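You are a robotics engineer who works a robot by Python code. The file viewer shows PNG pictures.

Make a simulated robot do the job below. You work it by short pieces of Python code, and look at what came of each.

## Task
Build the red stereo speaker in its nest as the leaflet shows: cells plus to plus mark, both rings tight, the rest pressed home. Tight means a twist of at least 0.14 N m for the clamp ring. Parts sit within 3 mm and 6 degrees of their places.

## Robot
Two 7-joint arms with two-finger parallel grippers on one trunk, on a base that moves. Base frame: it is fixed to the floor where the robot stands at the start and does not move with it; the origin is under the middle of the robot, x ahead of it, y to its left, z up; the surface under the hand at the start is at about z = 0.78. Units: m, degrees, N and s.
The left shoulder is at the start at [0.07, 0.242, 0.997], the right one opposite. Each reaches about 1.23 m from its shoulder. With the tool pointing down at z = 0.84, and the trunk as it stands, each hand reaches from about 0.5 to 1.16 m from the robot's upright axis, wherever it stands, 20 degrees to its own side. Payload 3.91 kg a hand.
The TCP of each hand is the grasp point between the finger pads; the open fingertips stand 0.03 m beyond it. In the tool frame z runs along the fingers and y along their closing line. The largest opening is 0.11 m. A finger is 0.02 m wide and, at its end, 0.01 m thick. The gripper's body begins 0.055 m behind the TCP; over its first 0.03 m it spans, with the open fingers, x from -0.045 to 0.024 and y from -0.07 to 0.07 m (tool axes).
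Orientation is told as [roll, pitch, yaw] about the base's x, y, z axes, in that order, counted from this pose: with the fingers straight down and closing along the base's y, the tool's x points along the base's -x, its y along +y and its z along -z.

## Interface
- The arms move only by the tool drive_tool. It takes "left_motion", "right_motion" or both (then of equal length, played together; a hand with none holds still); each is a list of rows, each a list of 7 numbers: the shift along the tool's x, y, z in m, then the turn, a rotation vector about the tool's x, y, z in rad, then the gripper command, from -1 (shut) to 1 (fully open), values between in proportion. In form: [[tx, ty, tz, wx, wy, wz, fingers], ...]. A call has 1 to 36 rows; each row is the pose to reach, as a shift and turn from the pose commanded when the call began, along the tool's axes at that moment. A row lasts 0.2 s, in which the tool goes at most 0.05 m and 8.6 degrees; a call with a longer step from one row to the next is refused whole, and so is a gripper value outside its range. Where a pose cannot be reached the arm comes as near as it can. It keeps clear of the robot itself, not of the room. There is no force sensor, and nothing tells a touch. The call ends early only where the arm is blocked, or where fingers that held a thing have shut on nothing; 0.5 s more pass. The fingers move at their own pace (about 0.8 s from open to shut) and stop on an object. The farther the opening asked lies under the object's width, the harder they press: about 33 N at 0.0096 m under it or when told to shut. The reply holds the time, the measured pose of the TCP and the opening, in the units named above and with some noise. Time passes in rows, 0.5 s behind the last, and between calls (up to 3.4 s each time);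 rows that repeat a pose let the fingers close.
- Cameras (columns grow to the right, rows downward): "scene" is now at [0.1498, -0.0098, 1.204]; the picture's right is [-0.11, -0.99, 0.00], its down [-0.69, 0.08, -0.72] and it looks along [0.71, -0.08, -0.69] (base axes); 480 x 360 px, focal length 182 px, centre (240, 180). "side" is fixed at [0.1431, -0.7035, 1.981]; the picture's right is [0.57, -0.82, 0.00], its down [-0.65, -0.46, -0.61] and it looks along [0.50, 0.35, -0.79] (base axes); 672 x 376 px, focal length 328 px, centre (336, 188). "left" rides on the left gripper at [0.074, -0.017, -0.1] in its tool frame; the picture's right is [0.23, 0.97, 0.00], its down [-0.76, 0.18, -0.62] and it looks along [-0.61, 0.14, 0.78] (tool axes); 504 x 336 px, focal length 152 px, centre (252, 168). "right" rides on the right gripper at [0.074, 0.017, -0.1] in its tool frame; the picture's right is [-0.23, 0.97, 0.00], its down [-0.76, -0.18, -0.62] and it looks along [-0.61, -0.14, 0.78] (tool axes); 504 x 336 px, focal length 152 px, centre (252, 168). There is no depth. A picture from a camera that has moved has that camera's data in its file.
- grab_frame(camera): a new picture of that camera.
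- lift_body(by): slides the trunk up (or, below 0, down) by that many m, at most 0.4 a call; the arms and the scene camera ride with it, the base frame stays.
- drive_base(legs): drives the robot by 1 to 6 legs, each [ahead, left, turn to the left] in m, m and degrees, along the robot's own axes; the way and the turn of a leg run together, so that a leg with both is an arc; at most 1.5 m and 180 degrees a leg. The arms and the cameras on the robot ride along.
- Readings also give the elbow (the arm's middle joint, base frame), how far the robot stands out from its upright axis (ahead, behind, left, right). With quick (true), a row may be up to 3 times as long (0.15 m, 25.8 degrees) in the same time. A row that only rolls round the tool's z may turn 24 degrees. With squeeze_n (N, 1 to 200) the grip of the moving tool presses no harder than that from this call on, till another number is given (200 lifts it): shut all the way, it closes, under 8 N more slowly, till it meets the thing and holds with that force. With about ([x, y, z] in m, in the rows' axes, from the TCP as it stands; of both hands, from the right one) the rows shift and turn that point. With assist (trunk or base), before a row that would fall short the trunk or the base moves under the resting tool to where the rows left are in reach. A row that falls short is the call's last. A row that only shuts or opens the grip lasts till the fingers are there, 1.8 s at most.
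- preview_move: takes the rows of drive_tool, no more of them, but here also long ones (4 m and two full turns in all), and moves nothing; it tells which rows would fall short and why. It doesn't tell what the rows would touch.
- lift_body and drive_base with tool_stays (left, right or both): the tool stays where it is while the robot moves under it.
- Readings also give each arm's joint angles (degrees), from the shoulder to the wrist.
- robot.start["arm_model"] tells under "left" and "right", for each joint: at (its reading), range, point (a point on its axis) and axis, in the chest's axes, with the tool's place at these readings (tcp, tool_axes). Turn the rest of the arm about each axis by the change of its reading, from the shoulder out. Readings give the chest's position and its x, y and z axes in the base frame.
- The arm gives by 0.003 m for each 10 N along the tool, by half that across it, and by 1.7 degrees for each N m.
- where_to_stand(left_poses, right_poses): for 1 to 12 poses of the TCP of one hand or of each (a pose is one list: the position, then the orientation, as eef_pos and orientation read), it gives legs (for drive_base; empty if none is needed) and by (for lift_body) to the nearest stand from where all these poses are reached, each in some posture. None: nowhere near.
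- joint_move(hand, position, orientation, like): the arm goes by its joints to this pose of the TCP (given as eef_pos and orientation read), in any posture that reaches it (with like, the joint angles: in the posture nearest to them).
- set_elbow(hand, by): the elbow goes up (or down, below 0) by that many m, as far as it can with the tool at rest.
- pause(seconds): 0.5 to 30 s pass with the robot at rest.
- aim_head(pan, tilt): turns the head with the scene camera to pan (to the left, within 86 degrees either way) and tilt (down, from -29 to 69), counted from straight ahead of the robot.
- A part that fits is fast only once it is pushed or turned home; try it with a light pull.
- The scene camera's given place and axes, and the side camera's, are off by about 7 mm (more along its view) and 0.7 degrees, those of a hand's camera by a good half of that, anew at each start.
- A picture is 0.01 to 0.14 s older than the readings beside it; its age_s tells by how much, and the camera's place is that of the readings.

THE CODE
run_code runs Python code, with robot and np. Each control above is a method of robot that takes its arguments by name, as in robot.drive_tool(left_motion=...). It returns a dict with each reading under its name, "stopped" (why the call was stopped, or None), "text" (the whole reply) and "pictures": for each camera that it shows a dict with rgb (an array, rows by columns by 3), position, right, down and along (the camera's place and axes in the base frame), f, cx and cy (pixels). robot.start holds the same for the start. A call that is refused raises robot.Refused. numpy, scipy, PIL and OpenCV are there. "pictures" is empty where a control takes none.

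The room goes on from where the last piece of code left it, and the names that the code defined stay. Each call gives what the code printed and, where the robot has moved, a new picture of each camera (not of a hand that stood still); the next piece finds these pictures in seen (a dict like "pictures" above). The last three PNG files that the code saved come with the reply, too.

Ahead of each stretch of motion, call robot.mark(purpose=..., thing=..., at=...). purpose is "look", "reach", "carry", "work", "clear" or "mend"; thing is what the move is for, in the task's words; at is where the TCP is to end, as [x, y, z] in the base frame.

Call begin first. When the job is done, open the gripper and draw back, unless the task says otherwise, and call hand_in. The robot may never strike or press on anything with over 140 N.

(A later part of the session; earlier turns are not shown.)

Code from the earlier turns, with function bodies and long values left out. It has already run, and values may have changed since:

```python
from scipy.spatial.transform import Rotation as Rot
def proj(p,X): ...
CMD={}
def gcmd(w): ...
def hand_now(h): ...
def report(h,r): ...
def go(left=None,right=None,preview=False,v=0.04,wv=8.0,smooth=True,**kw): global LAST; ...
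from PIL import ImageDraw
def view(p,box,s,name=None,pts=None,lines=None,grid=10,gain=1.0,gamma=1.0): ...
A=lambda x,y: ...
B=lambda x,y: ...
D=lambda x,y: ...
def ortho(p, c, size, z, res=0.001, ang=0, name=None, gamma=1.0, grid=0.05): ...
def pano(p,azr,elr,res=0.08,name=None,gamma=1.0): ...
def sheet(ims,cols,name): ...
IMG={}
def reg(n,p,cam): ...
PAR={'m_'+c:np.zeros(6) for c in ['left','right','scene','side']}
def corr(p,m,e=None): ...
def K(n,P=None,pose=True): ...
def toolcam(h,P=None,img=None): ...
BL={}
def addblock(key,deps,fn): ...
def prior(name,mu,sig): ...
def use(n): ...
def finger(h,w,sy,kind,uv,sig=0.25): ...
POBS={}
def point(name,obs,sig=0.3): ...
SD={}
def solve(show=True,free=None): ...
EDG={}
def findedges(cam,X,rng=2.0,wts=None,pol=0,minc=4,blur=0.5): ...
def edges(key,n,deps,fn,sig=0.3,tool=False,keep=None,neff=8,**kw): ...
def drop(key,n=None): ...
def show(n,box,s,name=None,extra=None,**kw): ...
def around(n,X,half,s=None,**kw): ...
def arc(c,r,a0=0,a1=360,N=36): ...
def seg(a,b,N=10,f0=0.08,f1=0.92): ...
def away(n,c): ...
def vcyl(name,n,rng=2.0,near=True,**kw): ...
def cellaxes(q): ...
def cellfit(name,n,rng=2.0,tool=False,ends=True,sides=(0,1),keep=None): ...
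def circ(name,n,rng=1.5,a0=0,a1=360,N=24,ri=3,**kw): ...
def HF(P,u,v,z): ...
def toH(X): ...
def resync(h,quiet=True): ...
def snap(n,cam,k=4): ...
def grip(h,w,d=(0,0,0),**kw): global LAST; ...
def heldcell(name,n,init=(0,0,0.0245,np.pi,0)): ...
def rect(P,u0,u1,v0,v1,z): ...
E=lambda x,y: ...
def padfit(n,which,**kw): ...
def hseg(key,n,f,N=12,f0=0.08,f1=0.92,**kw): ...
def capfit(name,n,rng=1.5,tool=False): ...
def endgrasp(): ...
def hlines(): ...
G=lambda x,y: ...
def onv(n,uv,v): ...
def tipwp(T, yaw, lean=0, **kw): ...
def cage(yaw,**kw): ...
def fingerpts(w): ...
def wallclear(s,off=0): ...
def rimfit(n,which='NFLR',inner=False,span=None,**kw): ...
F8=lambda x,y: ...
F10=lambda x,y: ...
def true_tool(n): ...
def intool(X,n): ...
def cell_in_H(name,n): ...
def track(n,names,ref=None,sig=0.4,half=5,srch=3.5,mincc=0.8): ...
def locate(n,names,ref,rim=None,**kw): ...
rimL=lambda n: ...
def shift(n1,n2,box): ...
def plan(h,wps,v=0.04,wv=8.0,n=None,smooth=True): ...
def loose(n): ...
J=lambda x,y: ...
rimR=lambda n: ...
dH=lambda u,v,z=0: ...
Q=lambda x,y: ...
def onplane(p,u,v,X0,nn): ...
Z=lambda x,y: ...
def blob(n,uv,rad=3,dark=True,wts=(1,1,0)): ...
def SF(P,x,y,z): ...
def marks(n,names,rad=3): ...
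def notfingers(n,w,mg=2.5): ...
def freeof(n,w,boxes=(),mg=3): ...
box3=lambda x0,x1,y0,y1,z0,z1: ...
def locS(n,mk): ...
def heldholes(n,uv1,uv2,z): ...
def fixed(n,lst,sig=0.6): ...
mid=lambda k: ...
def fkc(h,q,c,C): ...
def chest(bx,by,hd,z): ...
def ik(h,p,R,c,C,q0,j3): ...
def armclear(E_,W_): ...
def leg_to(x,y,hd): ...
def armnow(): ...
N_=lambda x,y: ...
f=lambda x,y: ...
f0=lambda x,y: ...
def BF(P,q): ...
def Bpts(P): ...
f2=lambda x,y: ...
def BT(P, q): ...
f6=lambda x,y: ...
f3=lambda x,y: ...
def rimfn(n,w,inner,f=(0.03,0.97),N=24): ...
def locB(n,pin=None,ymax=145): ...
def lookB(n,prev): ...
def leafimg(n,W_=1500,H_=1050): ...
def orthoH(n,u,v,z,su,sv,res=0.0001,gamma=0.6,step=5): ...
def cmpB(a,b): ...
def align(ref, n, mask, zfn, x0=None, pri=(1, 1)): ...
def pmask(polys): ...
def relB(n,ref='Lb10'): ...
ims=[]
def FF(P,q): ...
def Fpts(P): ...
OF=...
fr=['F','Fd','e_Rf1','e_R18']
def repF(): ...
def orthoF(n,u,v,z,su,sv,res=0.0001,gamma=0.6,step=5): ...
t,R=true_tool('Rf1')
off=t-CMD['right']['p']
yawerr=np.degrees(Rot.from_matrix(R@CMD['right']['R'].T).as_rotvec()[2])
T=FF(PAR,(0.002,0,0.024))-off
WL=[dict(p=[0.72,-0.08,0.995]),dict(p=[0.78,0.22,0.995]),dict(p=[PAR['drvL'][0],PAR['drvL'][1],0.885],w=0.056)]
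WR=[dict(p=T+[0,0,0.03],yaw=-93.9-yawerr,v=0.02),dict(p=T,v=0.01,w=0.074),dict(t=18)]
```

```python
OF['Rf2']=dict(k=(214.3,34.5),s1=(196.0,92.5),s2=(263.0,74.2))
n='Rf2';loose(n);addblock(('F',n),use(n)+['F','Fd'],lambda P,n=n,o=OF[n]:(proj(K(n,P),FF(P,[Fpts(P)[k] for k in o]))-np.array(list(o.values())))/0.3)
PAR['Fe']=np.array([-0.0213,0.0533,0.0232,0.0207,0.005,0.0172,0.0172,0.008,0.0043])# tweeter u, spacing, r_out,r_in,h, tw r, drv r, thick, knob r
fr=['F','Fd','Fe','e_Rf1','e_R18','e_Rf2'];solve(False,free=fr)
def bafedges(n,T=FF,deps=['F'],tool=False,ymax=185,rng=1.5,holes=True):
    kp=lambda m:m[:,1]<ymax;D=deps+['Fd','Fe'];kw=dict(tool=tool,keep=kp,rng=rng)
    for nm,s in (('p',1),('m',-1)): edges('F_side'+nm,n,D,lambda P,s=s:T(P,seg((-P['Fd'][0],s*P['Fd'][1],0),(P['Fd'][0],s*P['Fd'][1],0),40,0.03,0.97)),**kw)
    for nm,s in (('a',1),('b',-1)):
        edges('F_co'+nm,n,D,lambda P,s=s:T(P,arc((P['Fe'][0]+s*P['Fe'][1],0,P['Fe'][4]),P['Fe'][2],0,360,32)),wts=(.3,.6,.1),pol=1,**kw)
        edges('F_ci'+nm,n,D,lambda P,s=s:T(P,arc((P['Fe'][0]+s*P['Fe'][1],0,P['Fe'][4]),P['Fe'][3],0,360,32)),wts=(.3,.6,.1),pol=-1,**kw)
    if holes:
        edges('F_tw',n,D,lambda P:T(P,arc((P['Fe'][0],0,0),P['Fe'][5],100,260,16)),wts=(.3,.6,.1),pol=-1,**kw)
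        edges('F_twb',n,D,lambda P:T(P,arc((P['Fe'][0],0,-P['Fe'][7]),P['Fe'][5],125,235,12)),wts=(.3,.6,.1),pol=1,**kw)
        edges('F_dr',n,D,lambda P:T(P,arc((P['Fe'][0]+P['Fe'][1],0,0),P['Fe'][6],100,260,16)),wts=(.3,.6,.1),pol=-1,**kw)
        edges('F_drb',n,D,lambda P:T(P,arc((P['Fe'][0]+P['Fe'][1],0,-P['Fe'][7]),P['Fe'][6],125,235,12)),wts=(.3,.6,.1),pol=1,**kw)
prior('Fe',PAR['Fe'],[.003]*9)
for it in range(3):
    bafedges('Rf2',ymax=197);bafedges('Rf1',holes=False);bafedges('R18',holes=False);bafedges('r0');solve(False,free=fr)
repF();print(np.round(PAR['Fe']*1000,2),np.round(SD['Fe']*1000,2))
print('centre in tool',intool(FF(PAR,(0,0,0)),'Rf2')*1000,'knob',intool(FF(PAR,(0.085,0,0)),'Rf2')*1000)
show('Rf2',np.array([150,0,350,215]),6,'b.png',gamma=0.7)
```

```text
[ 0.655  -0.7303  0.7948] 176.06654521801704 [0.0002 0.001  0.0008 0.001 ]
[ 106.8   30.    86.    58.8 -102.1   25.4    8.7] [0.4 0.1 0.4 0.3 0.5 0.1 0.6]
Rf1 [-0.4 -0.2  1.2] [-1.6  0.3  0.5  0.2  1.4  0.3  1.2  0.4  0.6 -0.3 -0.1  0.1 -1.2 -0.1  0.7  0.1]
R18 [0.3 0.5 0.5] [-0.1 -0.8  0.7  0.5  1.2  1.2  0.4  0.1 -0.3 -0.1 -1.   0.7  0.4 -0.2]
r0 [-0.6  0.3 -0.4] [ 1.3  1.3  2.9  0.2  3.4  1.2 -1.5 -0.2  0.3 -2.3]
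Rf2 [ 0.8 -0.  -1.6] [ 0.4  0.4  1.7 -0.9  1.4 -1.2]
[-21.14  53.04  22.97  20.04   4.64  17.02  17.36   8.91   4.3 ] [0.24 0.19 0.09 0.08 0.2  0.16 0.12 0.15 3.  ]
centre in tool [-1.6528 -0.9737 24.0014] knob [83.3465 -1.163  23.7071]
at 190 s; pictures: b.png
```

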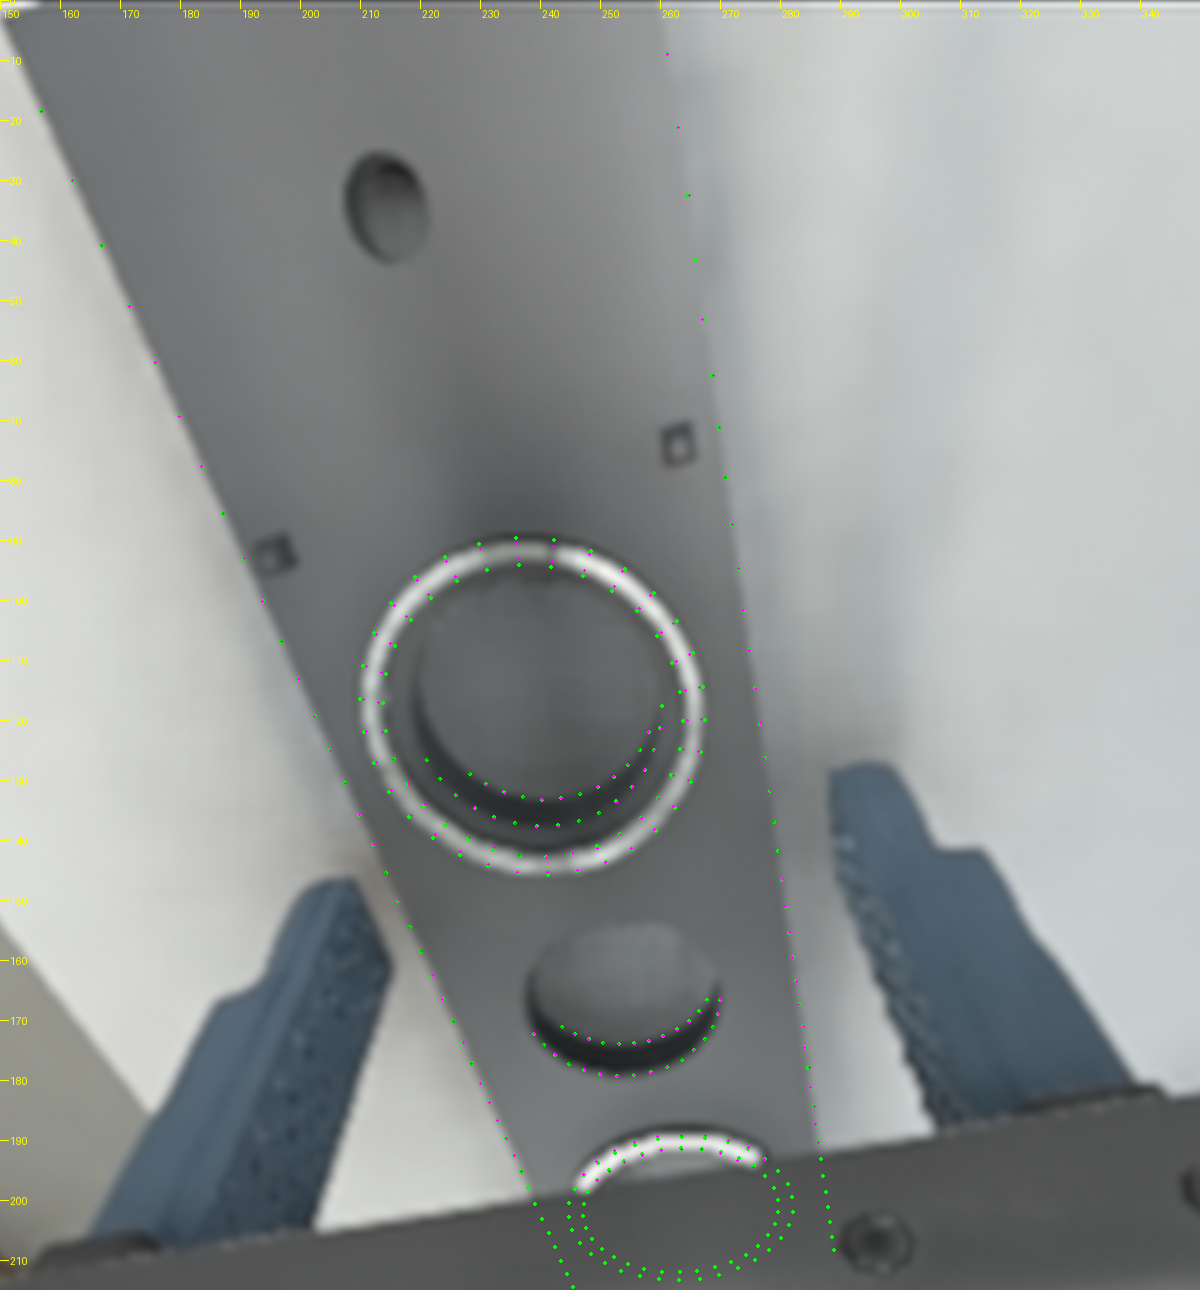

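```python
grip('right',0.0,(-0.0009,0,-0.001))
snap('Rf3','right',8)
T=HF(PAR,0.0016,0,0);T[2]=0.901
W=[dict(d=[0.002,0.004,0.04],v=0.015),dict(p=[0.672,-0.62,0.91],yaw=-135),dict(p=T+[0,-0.008,0.010],yaw=-273.9),dict(p=T,v=0.01)]
go(right=W,preview=True)
view(K('Rf3'),np.array([150,0,350,215]),4,'b.png',gamma=0.7)
```

```text
right tcp [ 0.6547 -0.7299  0.817 ] err mm [ 1.  -1.   0.9] read err [-0.7  0.8 -0.2] rot err [-0.29 -0.25 -0.01] yaw -94.1 w 0.0594 
   q [48.8, 71.8, -89.3, 90.9, -106.5, 51.8, -62.5] elbow [0.2727, -0.8459, 1.3253] t 190.9
29 rows: every row is in reach
at 191 s; pictures: scene, right, side, b.png
```

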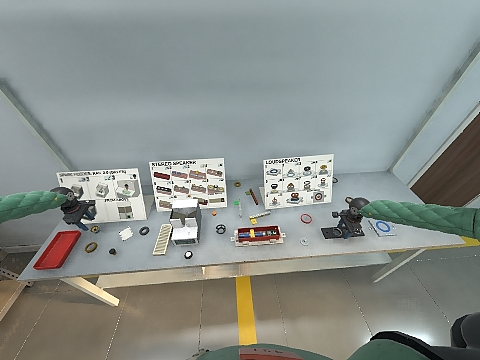

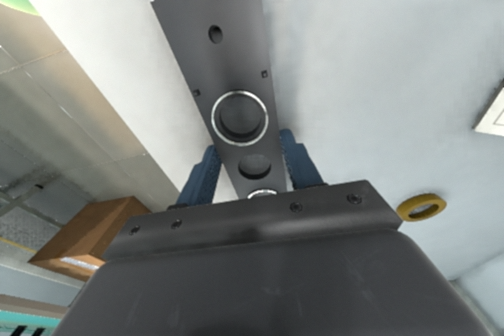

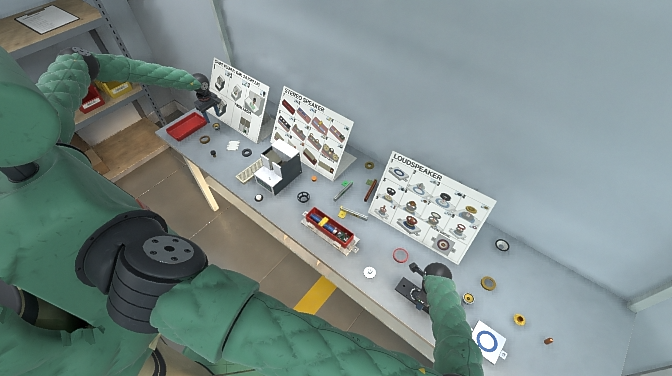

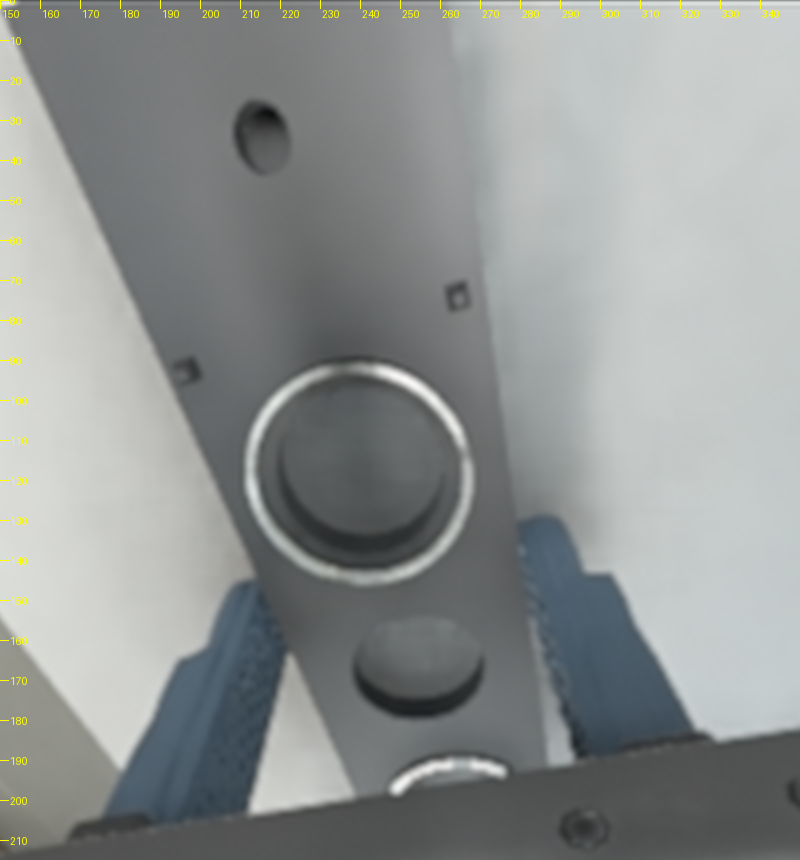

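```python
robot.mark(purpose='carry',thing='baffle',at=[float(T[0]),float(T[1]),0.867])
go(right=W)
snap('Rf4','right',8);snap('Sf4','scene',6);snap('Df4','side',6)
view(K('Rf4'),np.array([110,0,370,215]),5,'b.png',gamma=0.7,lines=hlines()[2:],pts=[HF(PAR,0.0853,0,0.059)])
```

```text
right tcp [ 0.6975 -0.2752  0.9026] err mm [0.9 1.  1.6] read err [-0.1  2.7 -0.1] rot err [ 0.03 -0.05  0.3 ] yaw -273.9 w 0.0594 
   q [42.4, 43.2, -71.8, 108.9, -127.2, 85.0, 153.7] elbow [0.4145, -0.6932, 1.1596] t 197.0
at 197 s; pictures: scene, right, side, b.png
```

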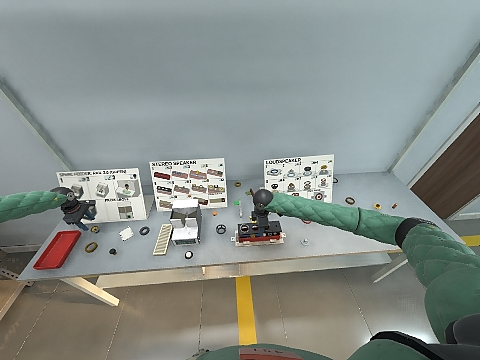

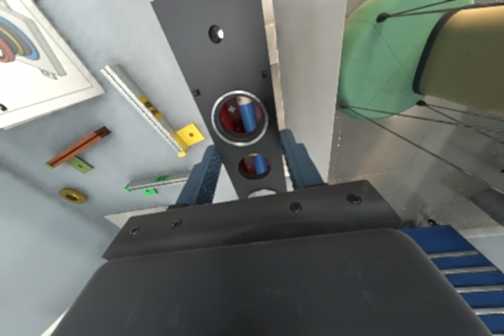

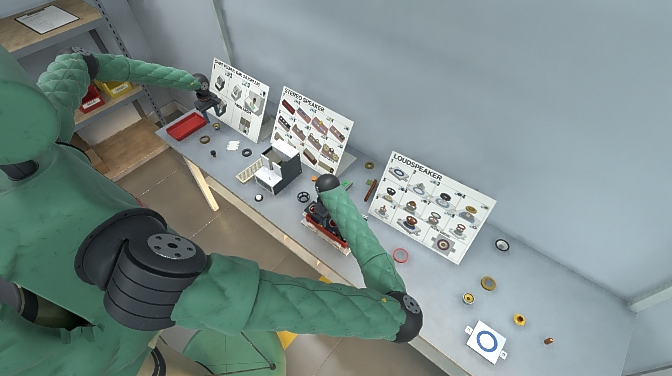

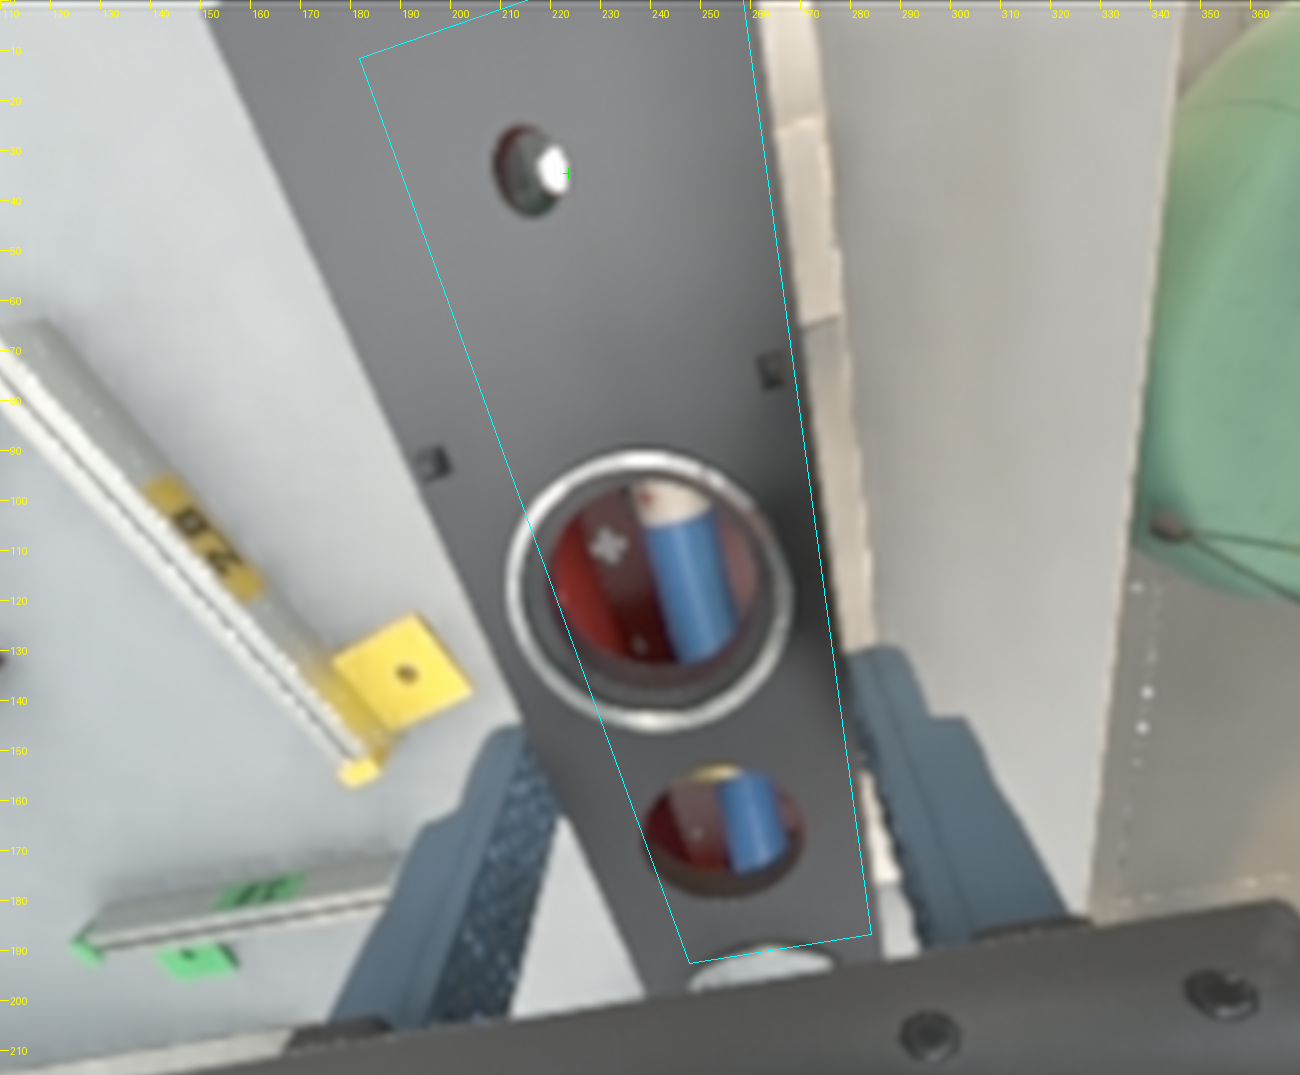

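```python
PAR['Ft']=np.array([-0.0016,0,0.0235,0,0,0.])
def FT(P,q):
    b=P['Ft'];q=np.asarray(q,float)*[1,-1,-1];return b[:3]+q@Rot.from_rotvec(b[3:]).as_matrix().T
prior('Ft',PAR['Ft'],[.003,.001,.003,.01,.02,.01])
def fitFt(n,rng=1.5):
    for k in [k for k in list(EDG) if k[0].startswith('F_') and k[1].startswith('t')]: EDG.pop(k);BL.pop(('e',)+k,None)
    IMG['t'+n]=IMG[n]
    for it in range(3):
        bafedges('t'+n,FT,['Ft'],tool=True,ymax=146,rng=rng,holes=False)
        edges('F_kn','t'+n,['Ft','Fd','Fe'],lambda P:FT(P,arc((P['Fd'][2],0,0),P['Fe'][8],0,360,16)),tool=True,rng=1.2,sig=0.4)
        edges('F_sidem','t'+n,['Ft','Fd'],lambda P:FT(P,seg((0.02,-P['Fd'][1],0),(0.09,-P['Fd'][1],0),20)),tool=True,rng=rng,wts=(.3,.6,.1))
        solve(False,free=['Ft'])
    print('Ft',np.round(PAR['Ft'][:3]*1000,2),np.round(np.degrees(PAR['Ft'][3:]),2),'+-',np.round(SD['Ft'][:3]*1000,2),np.round(np.degrees(SD['Ft'][3:]),2))
fitFt('Rf2');fitFt('Rf3');fitFt('Rf4')
for nm in ('ytab','ytabc','ytabd','plus2','minus1','c2p','nestFL','nestNL'): print(nm,np.round(toH(PAR[nm])*1000,1),np.round(proj(K('Rf4'),PAR[nm][:3]),1),list(POBS.get(nm,{})))
sheet([view(K('Rf4'),np.array([165,95,275,185]),9,gamma=0.7,grid=5),view(K('Lb28'),np.array([160,95,270,190]),9,gamma=0.7,grid=5)],2,'a.png')
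view(K('Rf4'),np.array([200,18,235,50]),20,'b.png',grid=5)
```

```text
Ft [-1.75 -0.97 24.55] [-0.    0.51 -0.11] +- [0.07 0.12 0.32] [0.38 0.33 0.12]
Ft [-1.87 -0.1  23.52] [ 0.07  0.67 -0.08] +- [0.07 0.12 0.33] [0.38 0.35 0.13]
Ft [-1.85 -0.41 23.98] [0.16 0.73 0.07] +- [0.07 0.12 0.32] [0.38 0.32 0.12]
ytab [-9.5 95.7 -9.7] [192.1 134.6] ['R1', 'r1', 'L5', 'L10', 'L11', 'L12', 'L13', 'L14']
ytabc [  7.6  85.4 -10.5] [193.4 122.6] ['R1', 'r1', 'L10', 'L5', 'L11', 'L12', 'L13', 'L14', 'L9']
ytabd [-20.3  78.3 -10.4] [205.5 138.3] ['R1', 'r1', 'L10', 'L5', 'L11', 'L12', 'L13', 'L14', 'L9']
plus2 [16.6 20.8  0.3] [232.6 108.8] ['R1', 'r1', 'L10', 'L18', 'L19', 'L20', 'R6', 'R7', 'R8']
minus1 [-82.9  20.6   0.3] [250.  166.2] ['R1', 'r1', 'R6', 'R7', 'R8', 'R9', 'R10', 'R11', 'R12', 'R13', 'R14', 'R15', 'R16', 'R17']
c2p [37.3 -1.1 15. ] [244.1  90.6] ['L6', 'R1', 'L18']
nestFL [-124.3   45.1   -4.8] [242.7 183.2] ['L5', 'L6', 'L10', 'r1', 'L11', 'L12', 'L13', 'L14', 'L9']
nestNL [-124.1  -45.5   -4.7] [289.8 175.3] ['L10', 'R1', 'L11', 'L13', 'L14']
at 197 s; pictures: a.png, b.png
```

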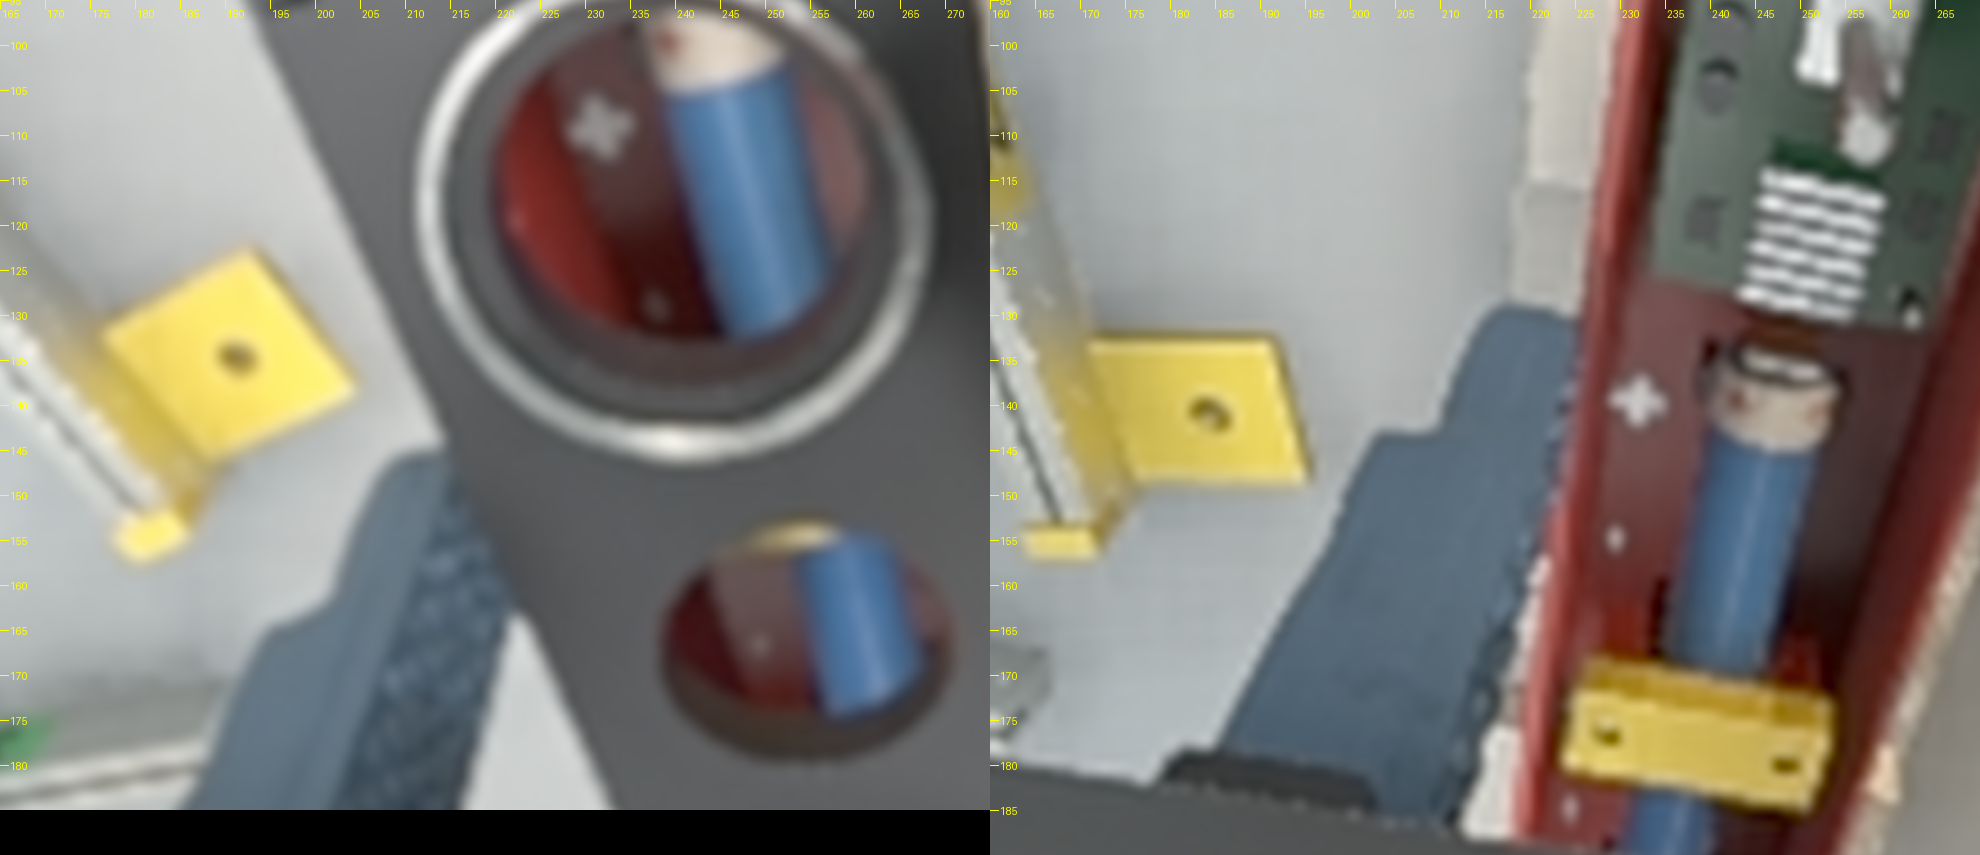

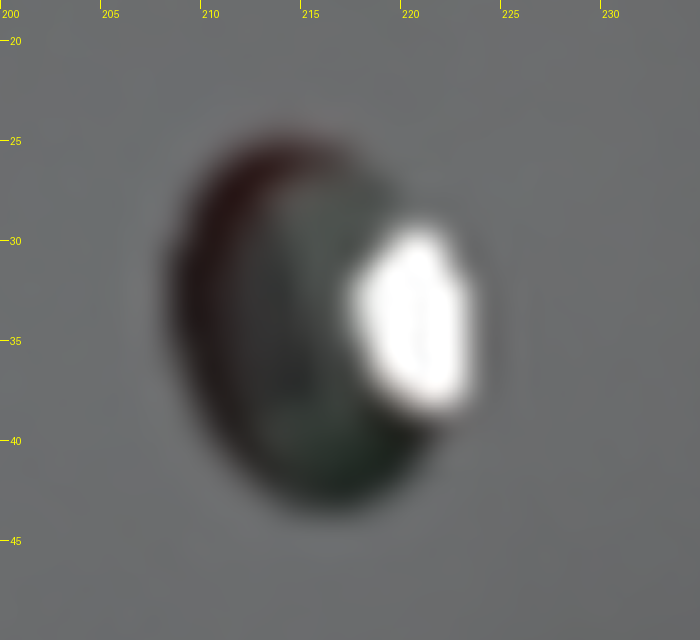

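```python
use('Lb28');locB('Lb28',ymax=126);marks('Lb28',['plus2','minus1']);solve(False,free=['e_Lb28'])
n='Rf4';loose(n)
point('plus2',{n:blob(n,(231.8,109),4.5,dark=False,wts=(0,1,1))},0.2);point('minus1',{n:blob(n,(249.3,166.5),2.2,dark=False,wts=(0,1,1))},0.3)
point('ytab',{n:blob(n,(191.4,134.8),3)},0.5);point('ytabc',{n:(192.9,122.4)},0.6);point('ytabd',{n:(204.8,138.2)},0.6)
PAR['shaft']=HF(PAR,0.0853,0,0.059);point('shaft',{n:(221.4,33.8),'Lb28':(257.3,110.3)},0.4);prior('shaft',PAR['shaft'],[.0007,.0007,.0015])
solve(False,free=['e_'+n,'shaft'])
def repBaf(n):
    t,R=true_tool(n);print('e',np.round(PAR['e_'+n][:3]*1000,1),np.round(np.degrees(PAR['e_'+n][3:]),2),'+-',np.round(SD['e_'+n][:3]*1000,2),'tcp H',np.round(toH(t)*1000,1),'true-cmd',np.round((toH(t)-toH(CMD['right']['p']))*1000,1))
    for q in [(PAR['Fd'][2],0,0),(0.104,0,-.0135),(0,0,-.0135),(-0.104,0,-.0135),(0,.026,-.0135)]: print(np.round(np.array(q)*1000,1),'->',np.round(toH(t+R@FT(PAR,q))*1000,2))
    print({k[1]:np.round(b[1](PAR),1).tolist() for k,b in BL.items() if isinstance(k,tuple) and k[0]=='p' and k[-1]==n})
repBaf(n);print('shaft',toH(PAR['shaft'])*1000)
```

```text
e [-0.1 -1.1  0.3] [-0.   -0.   -0.01] +- [0.41 0.37 0.42] tcp H [ 56.3  -0.2 103.6]
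h0 [ 94.4  -18.08  74.4 ]
h1 [ 46.47 -18.26  74.25]
c0 [99.55 22.81 74.3 ]
c3 [41.01 22.59 74.12]
{'H_oN': np.float64(-0.55), 'H_oF': np.float64(-0.07), 'H_iR': np.float64(-0.01), 'H_iN': np.float64(1.0), 'H_iF': np.float64(0.12)}
e [-0.9  0.1 -0.5] [-0.01  0.01  0.06] +- [0.42 0.44 0.78] tcp H [  0.4  -0.1 106.5] true-cmd [-1.2 -0.1  1. ]
[86.  0.  0.] -> [84.56  0.74 83.61]
[104.    0.  -13.5] -> [102.72   0.88  70.33]
[  0.    0.  -13.5] -> [-1.27  0.33 69.05]
[-104.     0.   -13.5] -> [-105.26   -0.22   67.76]
[  0.   26.  -13.5] -> [-1.41 26.33 69.14]
{'plus2': [0.2, -0.7], 'minus1': [-0.0, 0.2], 'ytab': [0.1, -0.0], 'ytabc': [-0.5, 0.6], 'ytabd': [0.0, 0.5], 'shaft': [0.0, 0.3]}
shaft [85.9743  0.5211 58.8806]
at 197 s; pictures: none, as the robot has not moved
```

```python
go(right=[dict(d=dH(0.0015,-0.0002,-0.008),yaw=-274.1,rp=(0.4,0),v=0.005),dict(d=[0,0,-0.0185],v=0.006)])
def locF(n,prev):
    snap(n,'right',8);loose(n);PAR['e_'+n]=PAR['e_'+prev].copy()
    point('plus2',{n:blob(n,proj(K(n),PAR['plus2']),5,dark=False,wts=(0,1,1))},0.2);point('ytab',{n:blob(n,proj(K(n),PAR['ytab']),3.5)},0.5);solve(False,free=['e_'+n])
locF('Rf5','Rf4');fitFt('Rf5');repBaf('Rf5')
view(K('Rf5'),np.array([140,0,330,215]),5.5,'b.png',gamma=0.7,lines=hlines()[2:],pts=[PAR[k] for k in ('shaft','minus1','plus2','ytabc','ytabd')])
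view(K('Rf5'),np.array([200,18,235,50]),20,'a.png',grid=5)
```

```text
right tcp [ 0.6976 -0.2768  0.8745] err mm [ 1.3  0.9 -0. ] read err [-0.2  0.8 -1.7] rot err [-0.02  0.    0.06] yaw -274.1 w 0.0594 
   q [40.9, 42.7, -72.1, 106.7, -128.3, 82.8, 153.0] elbow [0.4057, -0.6878, 1.1511] t 199.4
Ft [-1.81 -0.33 23.86] [ 0.22  0.62 -0.01] +- [0.07 0.12 0.32] [0.38 0.32 0.12]
e [-0.9 -0.5 -0.1] [-0.01  0.01  0.06] +- [0.53 0.56 1.18] tcp H [ 2.7  0.1 78.8] true-cmd [-0.4  0.3 -0.2]
[86.  0.  0.] -> [86.77  0.32 55.37]
[104.    0.  -13.5] -> [104.82   0.34  41.94]
[  0.    0.  -13.5] -> [ 0.83  0.45 41.5 ]
[-104.     0.   -13.5] -> [-103.17    0.55   41.05]
[  0.   26.  -13.5] -> [ 0.85 26.45 41.58]
{'plus2': [0.1, -0.2], 'ytab': [0.0, 0.5]}
at 199 s; pictures: scene, right, side, b.png, a.png
```

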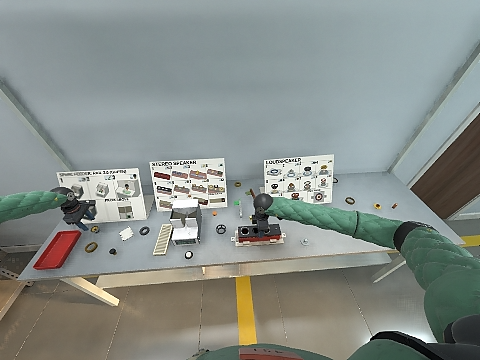

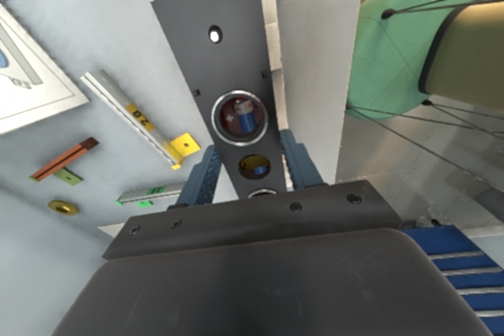

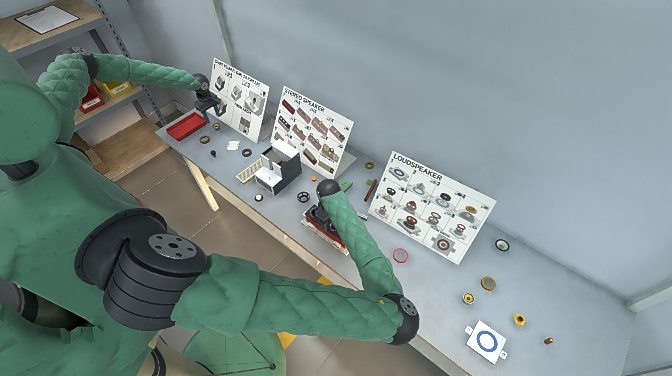

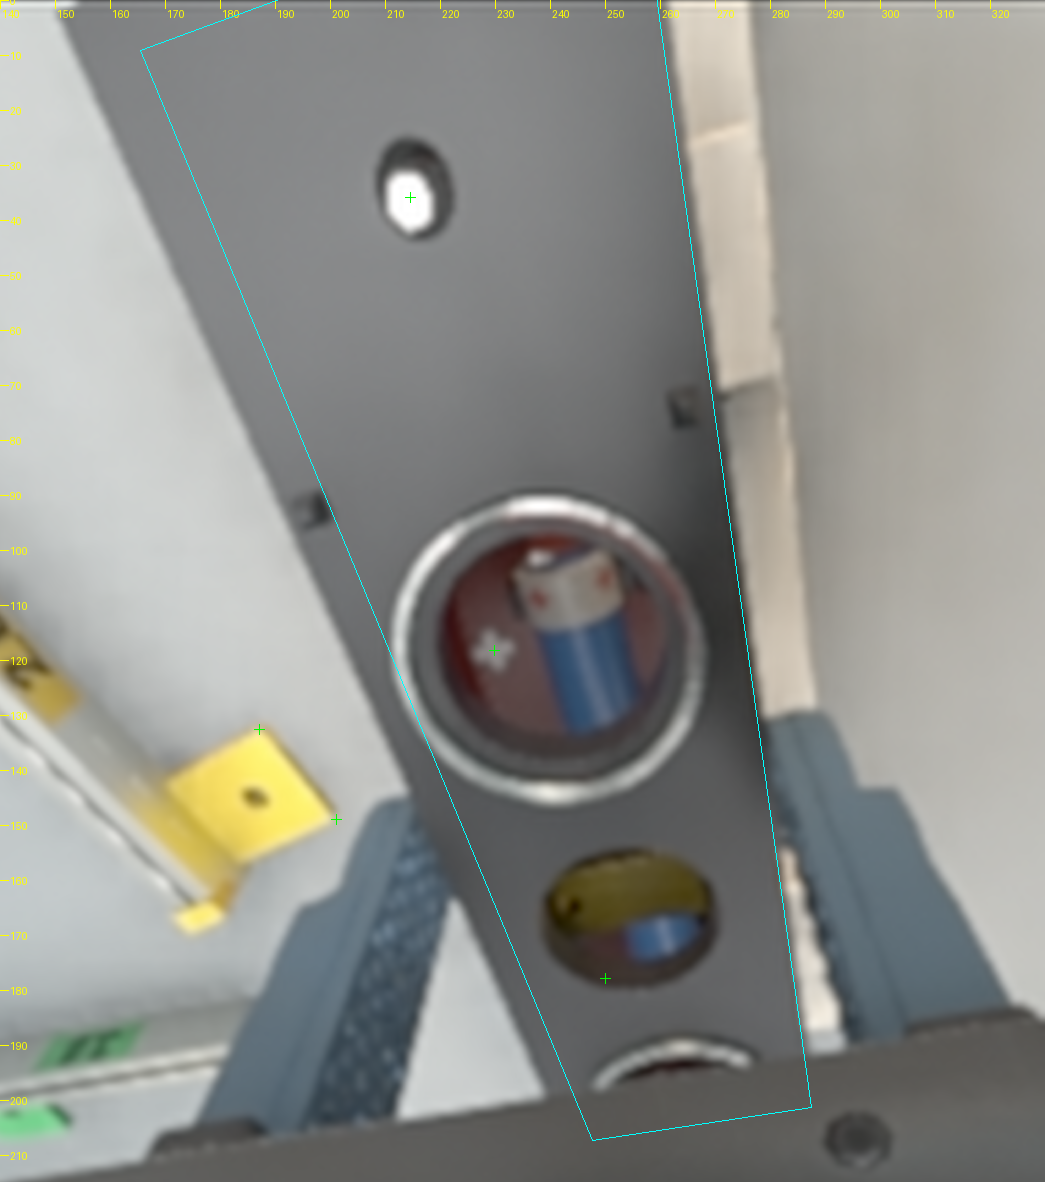

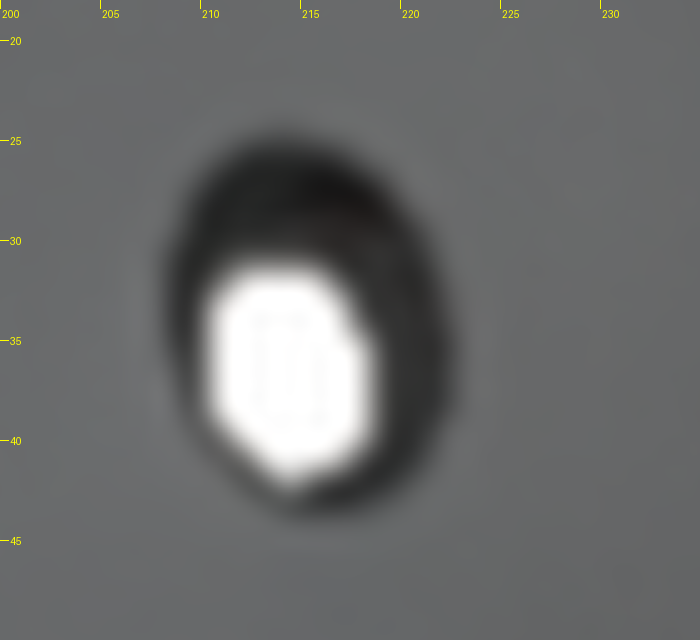

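```python
point('shaft',{'Rf5':(214.4,36.5)},0.4);solve(False,free=['e_Rf5'])
go(right=[dict(d=dH(-0.0008,-0.0003,-0.001),t=1),dict(d=[0,0,-0.007],v=0.002)],smooth=1)
MwF=pmask([[(2,2),(100,2),(205,135),(205,155),(188,195),(110,212),(95,245),(2,245)],[(272,2),(345,2),(338,150),(300,125),(283,125)]])
def relF(n,ref='Rf5'):
    x0=(true_tool(n)[0]-true_tool(ref)[0])*1000
    a,ra=align(ref,n,MwF,0.787,x0)
    print(n,'hand vs table',np.round(a,2),np.round(ra,2),'| collar',shift(ref,n,(225,137,256,148)),'sock',shift(ref,n,(190,86,204,100)),'hole',shift(ref,n,(238,168,272,182)),'| plus',np.round(np.array(POBS['plus2'][n])-POBS['plus2'][ref],2),'shaft',np.round(blob(n,(213,35),8,dark=False),2))
locF('Rf6','Rf5');fitFt('Rf6');repBaf('Rf6');relF('Rf6')
view(K('Rf6'),np.array([140,0,330,215]),4.5,'b.png',gamma=0.7)
```

```text
right tcp [ 0.6981 -0.2754  0.8698] err mm [2.1 1.4 3.3] read err [0.8 0.7 0.3] rot err [-0.04  0.1   0.13] yaw -274.1 w 0.0594 
   q [40.6, 42.5, -72.2, 106.2, -128.7, 82.5, 152.9] elbow [0.4076, -0.6889, 1.1455] t 200.8
Ft [-1.78 -0.25 23.74] [-0.06  0.63 -0.12] +- [0.07 0.12 0.32] [0.38 0.32 0.12]
e [-1.7 -1.1 -1. ] [-0.02  0.03  0.06] +- [0.52 0.56 1.16] tcp H [ 2.  -0.3 73.3] true-cmd [-0.3  0.2  2.2]
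[86.  0.  0.] -> [86.03  0.07 49.97]
[104.    0.  -13.5] -> [104.1    0.06  36.56]
[  0.    0.  -13.5] -> [ 0.1  -0.16 36.02]
[-104.     0.   -13.5] -> [-103.9    -0.37   35.49]
[  0.   26.  -13.5] -> [ 0.05 25.84 35.93]
{'plus2': [0.0, -0.2], 'ytab': [0.3, 0.1]}
Rf6 hand vs table [-1.12 -0.93 -5.61] [-0.03  0.03 -0.04] | collar (0.08, 0.03, 0.99) sock (-0.03, 0.04, 1.0) hole (-0.16, 0.36, 0.92) | plus [-1.14  1.29] shaft [211.05  34.04]
at 201 s; pictures: scene, right, side, b.png
```

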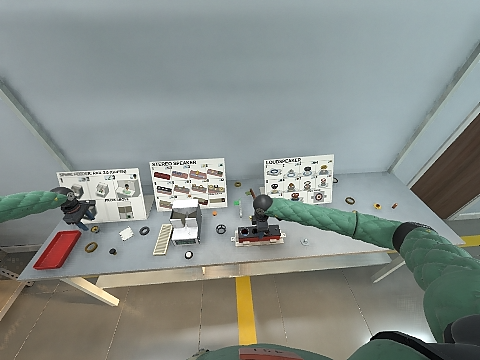

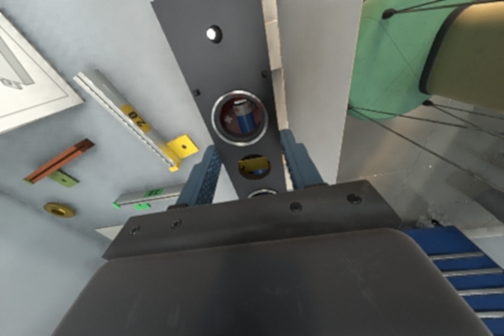

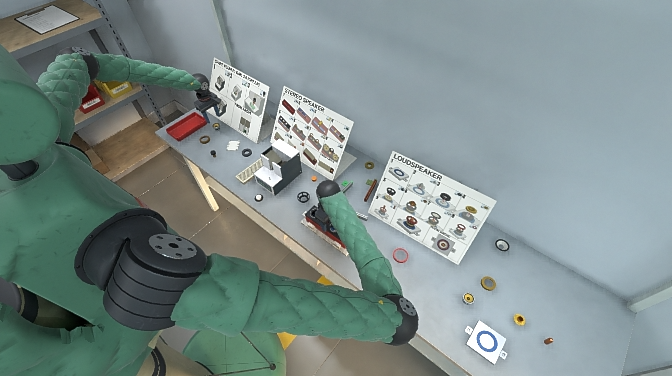

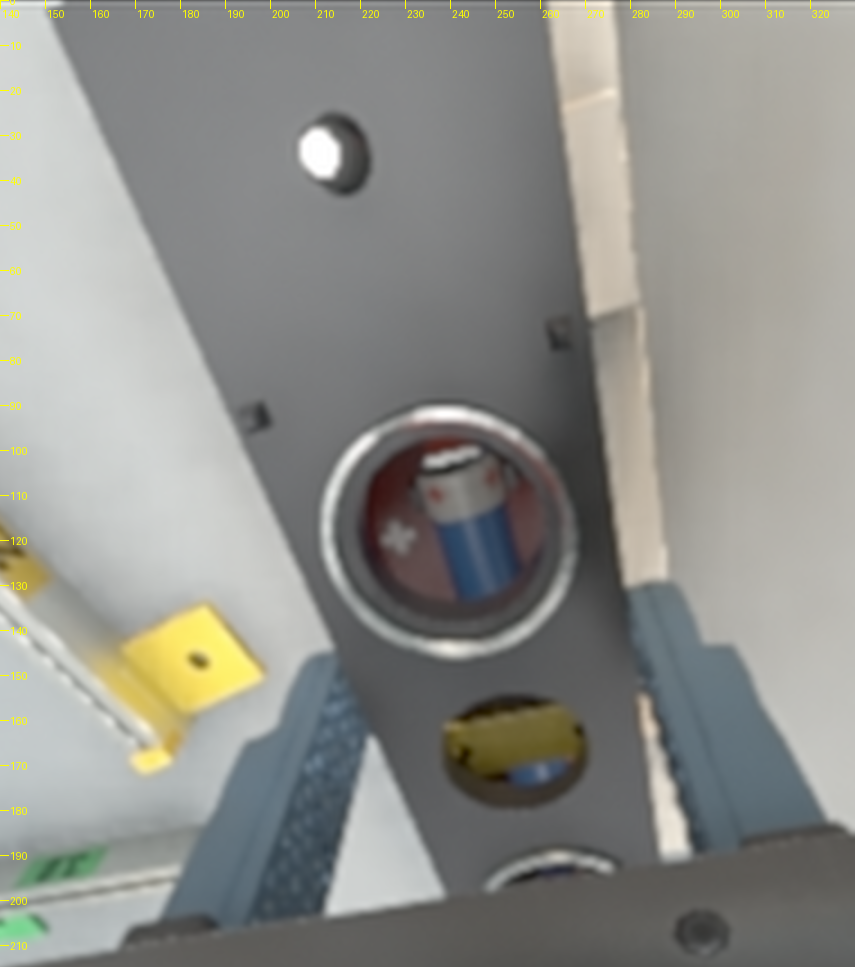

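```python
robot.mark(purpose='work',thing='baffle',at=[0.696,-0.277,0.867])
go(right=[dict(d=[0,0,-0.009],v=0.002)],smooth=1)
locF('Rf7','Rf6');fitFt('Rf7');repBaf('Rf7');relF('Rf7','Rf6')
snap('Sf7','scene',8);snap('Df7','side',8)
sheet([around('Sf7',HF(PAR,0,0,0.04),36,s=13,gamma=0.8),around('Df7',HF(PAR,0,0,0.04),36,s=13,gamma=0.8)],2,'a.png')
```

```text
right tcp [ 0.6974 -0.2759  0.8678] err mm [ 1.3  0.9 10.3] read err [0.7 0.8 8.9] rot err [-0.13  0.09  0.07] yaw -274.1 w 0.0594 
   q [40.6, 42.2, -72.1, 105.7, -128.6, 82.4, 152.6] elbow [0.4079, -0.6834, 1.1453] t 202.1
Ft [-1.79 -0.26 23.73] [-0.05  0.64 -0.09] +- [0.07 0.12 0.32] [0.38 0.32 0.12]
e [-0.6 -0.5 -0.5] [-0.01  0.01  0.12] +- [0.52 0.55 1.16] tcp H [ 1.8  0.  71.8] true-cmd [-0.5  0.5  9.8]
[86.  0.  0.] -> [85.87  0.4  48.64]
[104.    0.  -13.5] -> [103.96   0.39  35.26]
[  0.    0.  -13.5] -> [-0.04  0.2  34.57]
[-104.     0.   -13.5] -> [-104.04    0.01   33.87]
[  0.   26.  -13.5] -> [-0.09 26.2  34.49]
{'plus2': [-0.2, -0.3], 'ytab': [0.6, 0.6]}
Rf7 hand vs table [-0.13  0.45 -1.13] [-0.01  0.07  0.02] | collar (-0.06, 0.03, 1.0) sock (0.01, -0.02, 1.0) hole (-0.0, 0.18, 0.97) | plus [0.18 0.33] shaft [211.26  33.85]
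at 202 s; pictures: scene, side, a.png
```

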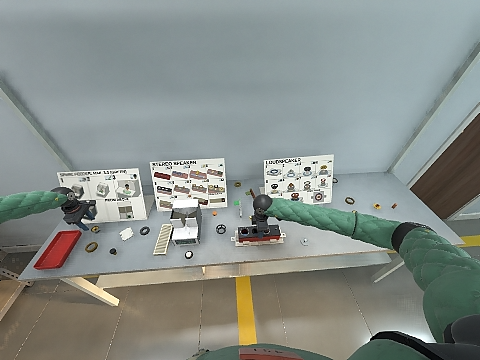

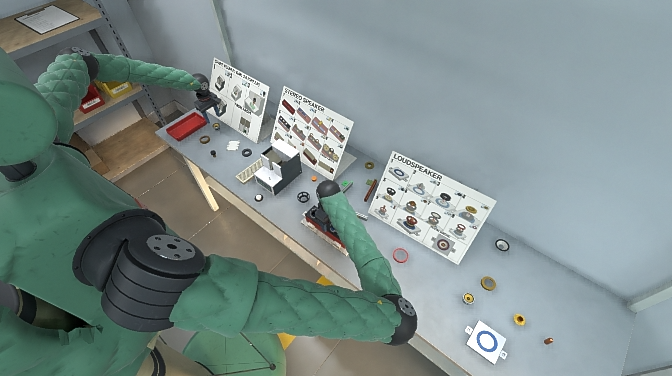

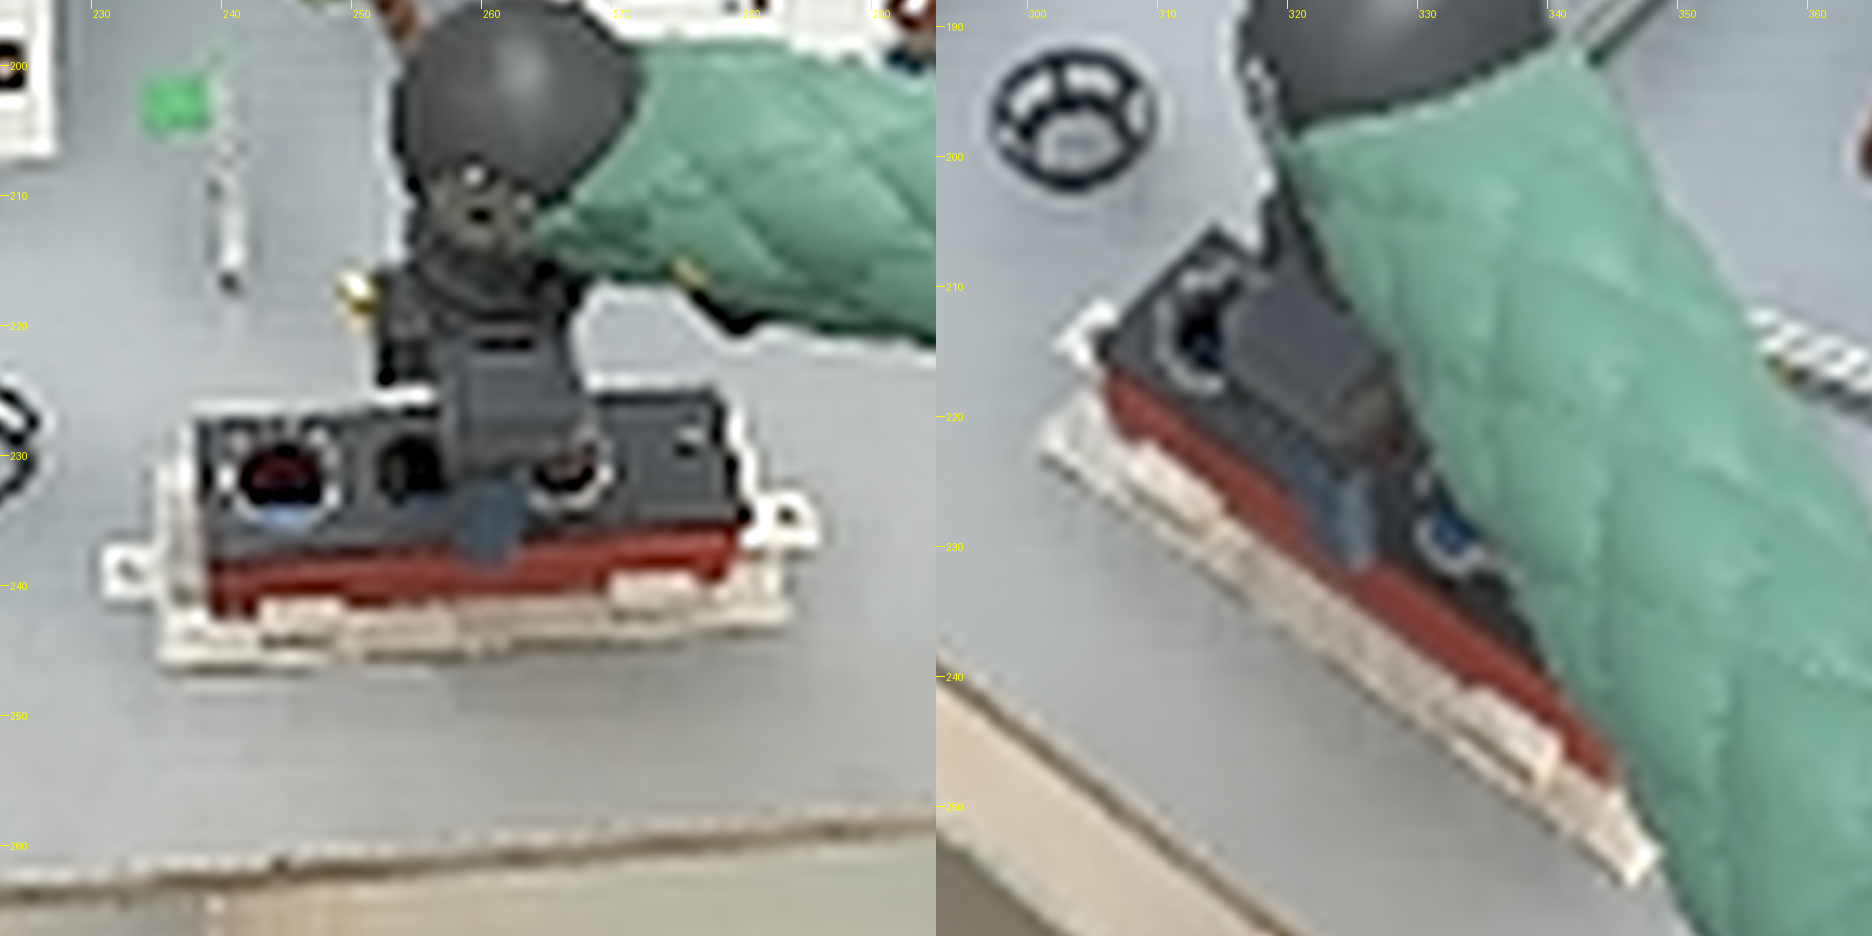

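```python
go(right=[dict(z=0.866,v=0.004),dict(z=0.870,v=0.001)],smooth=1)
locF('Rf8','Rf7');repBaf('Rf8');relF('Rf8','Rf7')
print('cell',shift('Rf7','Rf8',(226,101,254,126)),'before',shift('Rf7','Rf6',(226,101,254,126)),'strap',shift('Rf7','Rf8',(246,162,264,172)),shift('Rf7','Rf6',(246,162,264,172)))
```

```text
right tcp [ 0.6968 -0.2762  0.8699] err mm [ 0.8  0.6 -0.1] read err [-0.8  0.5 -1.4] rot err [-0.07  0.05  0.01] yaw -274.1 w 0.0594 
   q [40.9, 42.6, -72.6, 106.3, -128.5, 82.2, 153.1] elbow [0.4089, -0.6853, 1.1481] t 203.9
e [-0.5 -0.9 -0.7] [-0.01  0.01  0.08] +- [0.52 0.56 1.16] tcp H [ 2.5 -0.3 73.7] true-cmd [ 0.2  0.2 -0.8]
[86.  0.  0.] -> [86.6  -0.07 50.5 ]
[104.    0.  -13.5] -> [104.67  -0.11  37.1 ]
[  0.    0.  -13.5] -> [ 0.68 -0.09 36.5 ]
[-104.     0.   -13.5] -> [-103.32   -0.08   35.9 ]
[  0.   26.  -13.5] -> [ 0.68 25.91 36.44]
{'plus2': [-0.1, -0.2], 'ytab': [0.5, 0.4]}
Rf8 hand vs table [ 0.88 -0.76  2.05] [ 0.03 -0.14 -0.04] | collar (-0.0, 0.0, 1.0) sock (-0.0, 0.02, 1.0) hole (0.03, 0.0, 1.0) | plus [0.13 0.01] shaft [211.25  33.86]
cell (0.02, 0.01, 1.0) before (-0.18, 0.47, 0.88) strap (0.14, -0.09, 0.99) (-0.14, -0.59, 0.97)
at 204 s; pictures: scene, side
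```

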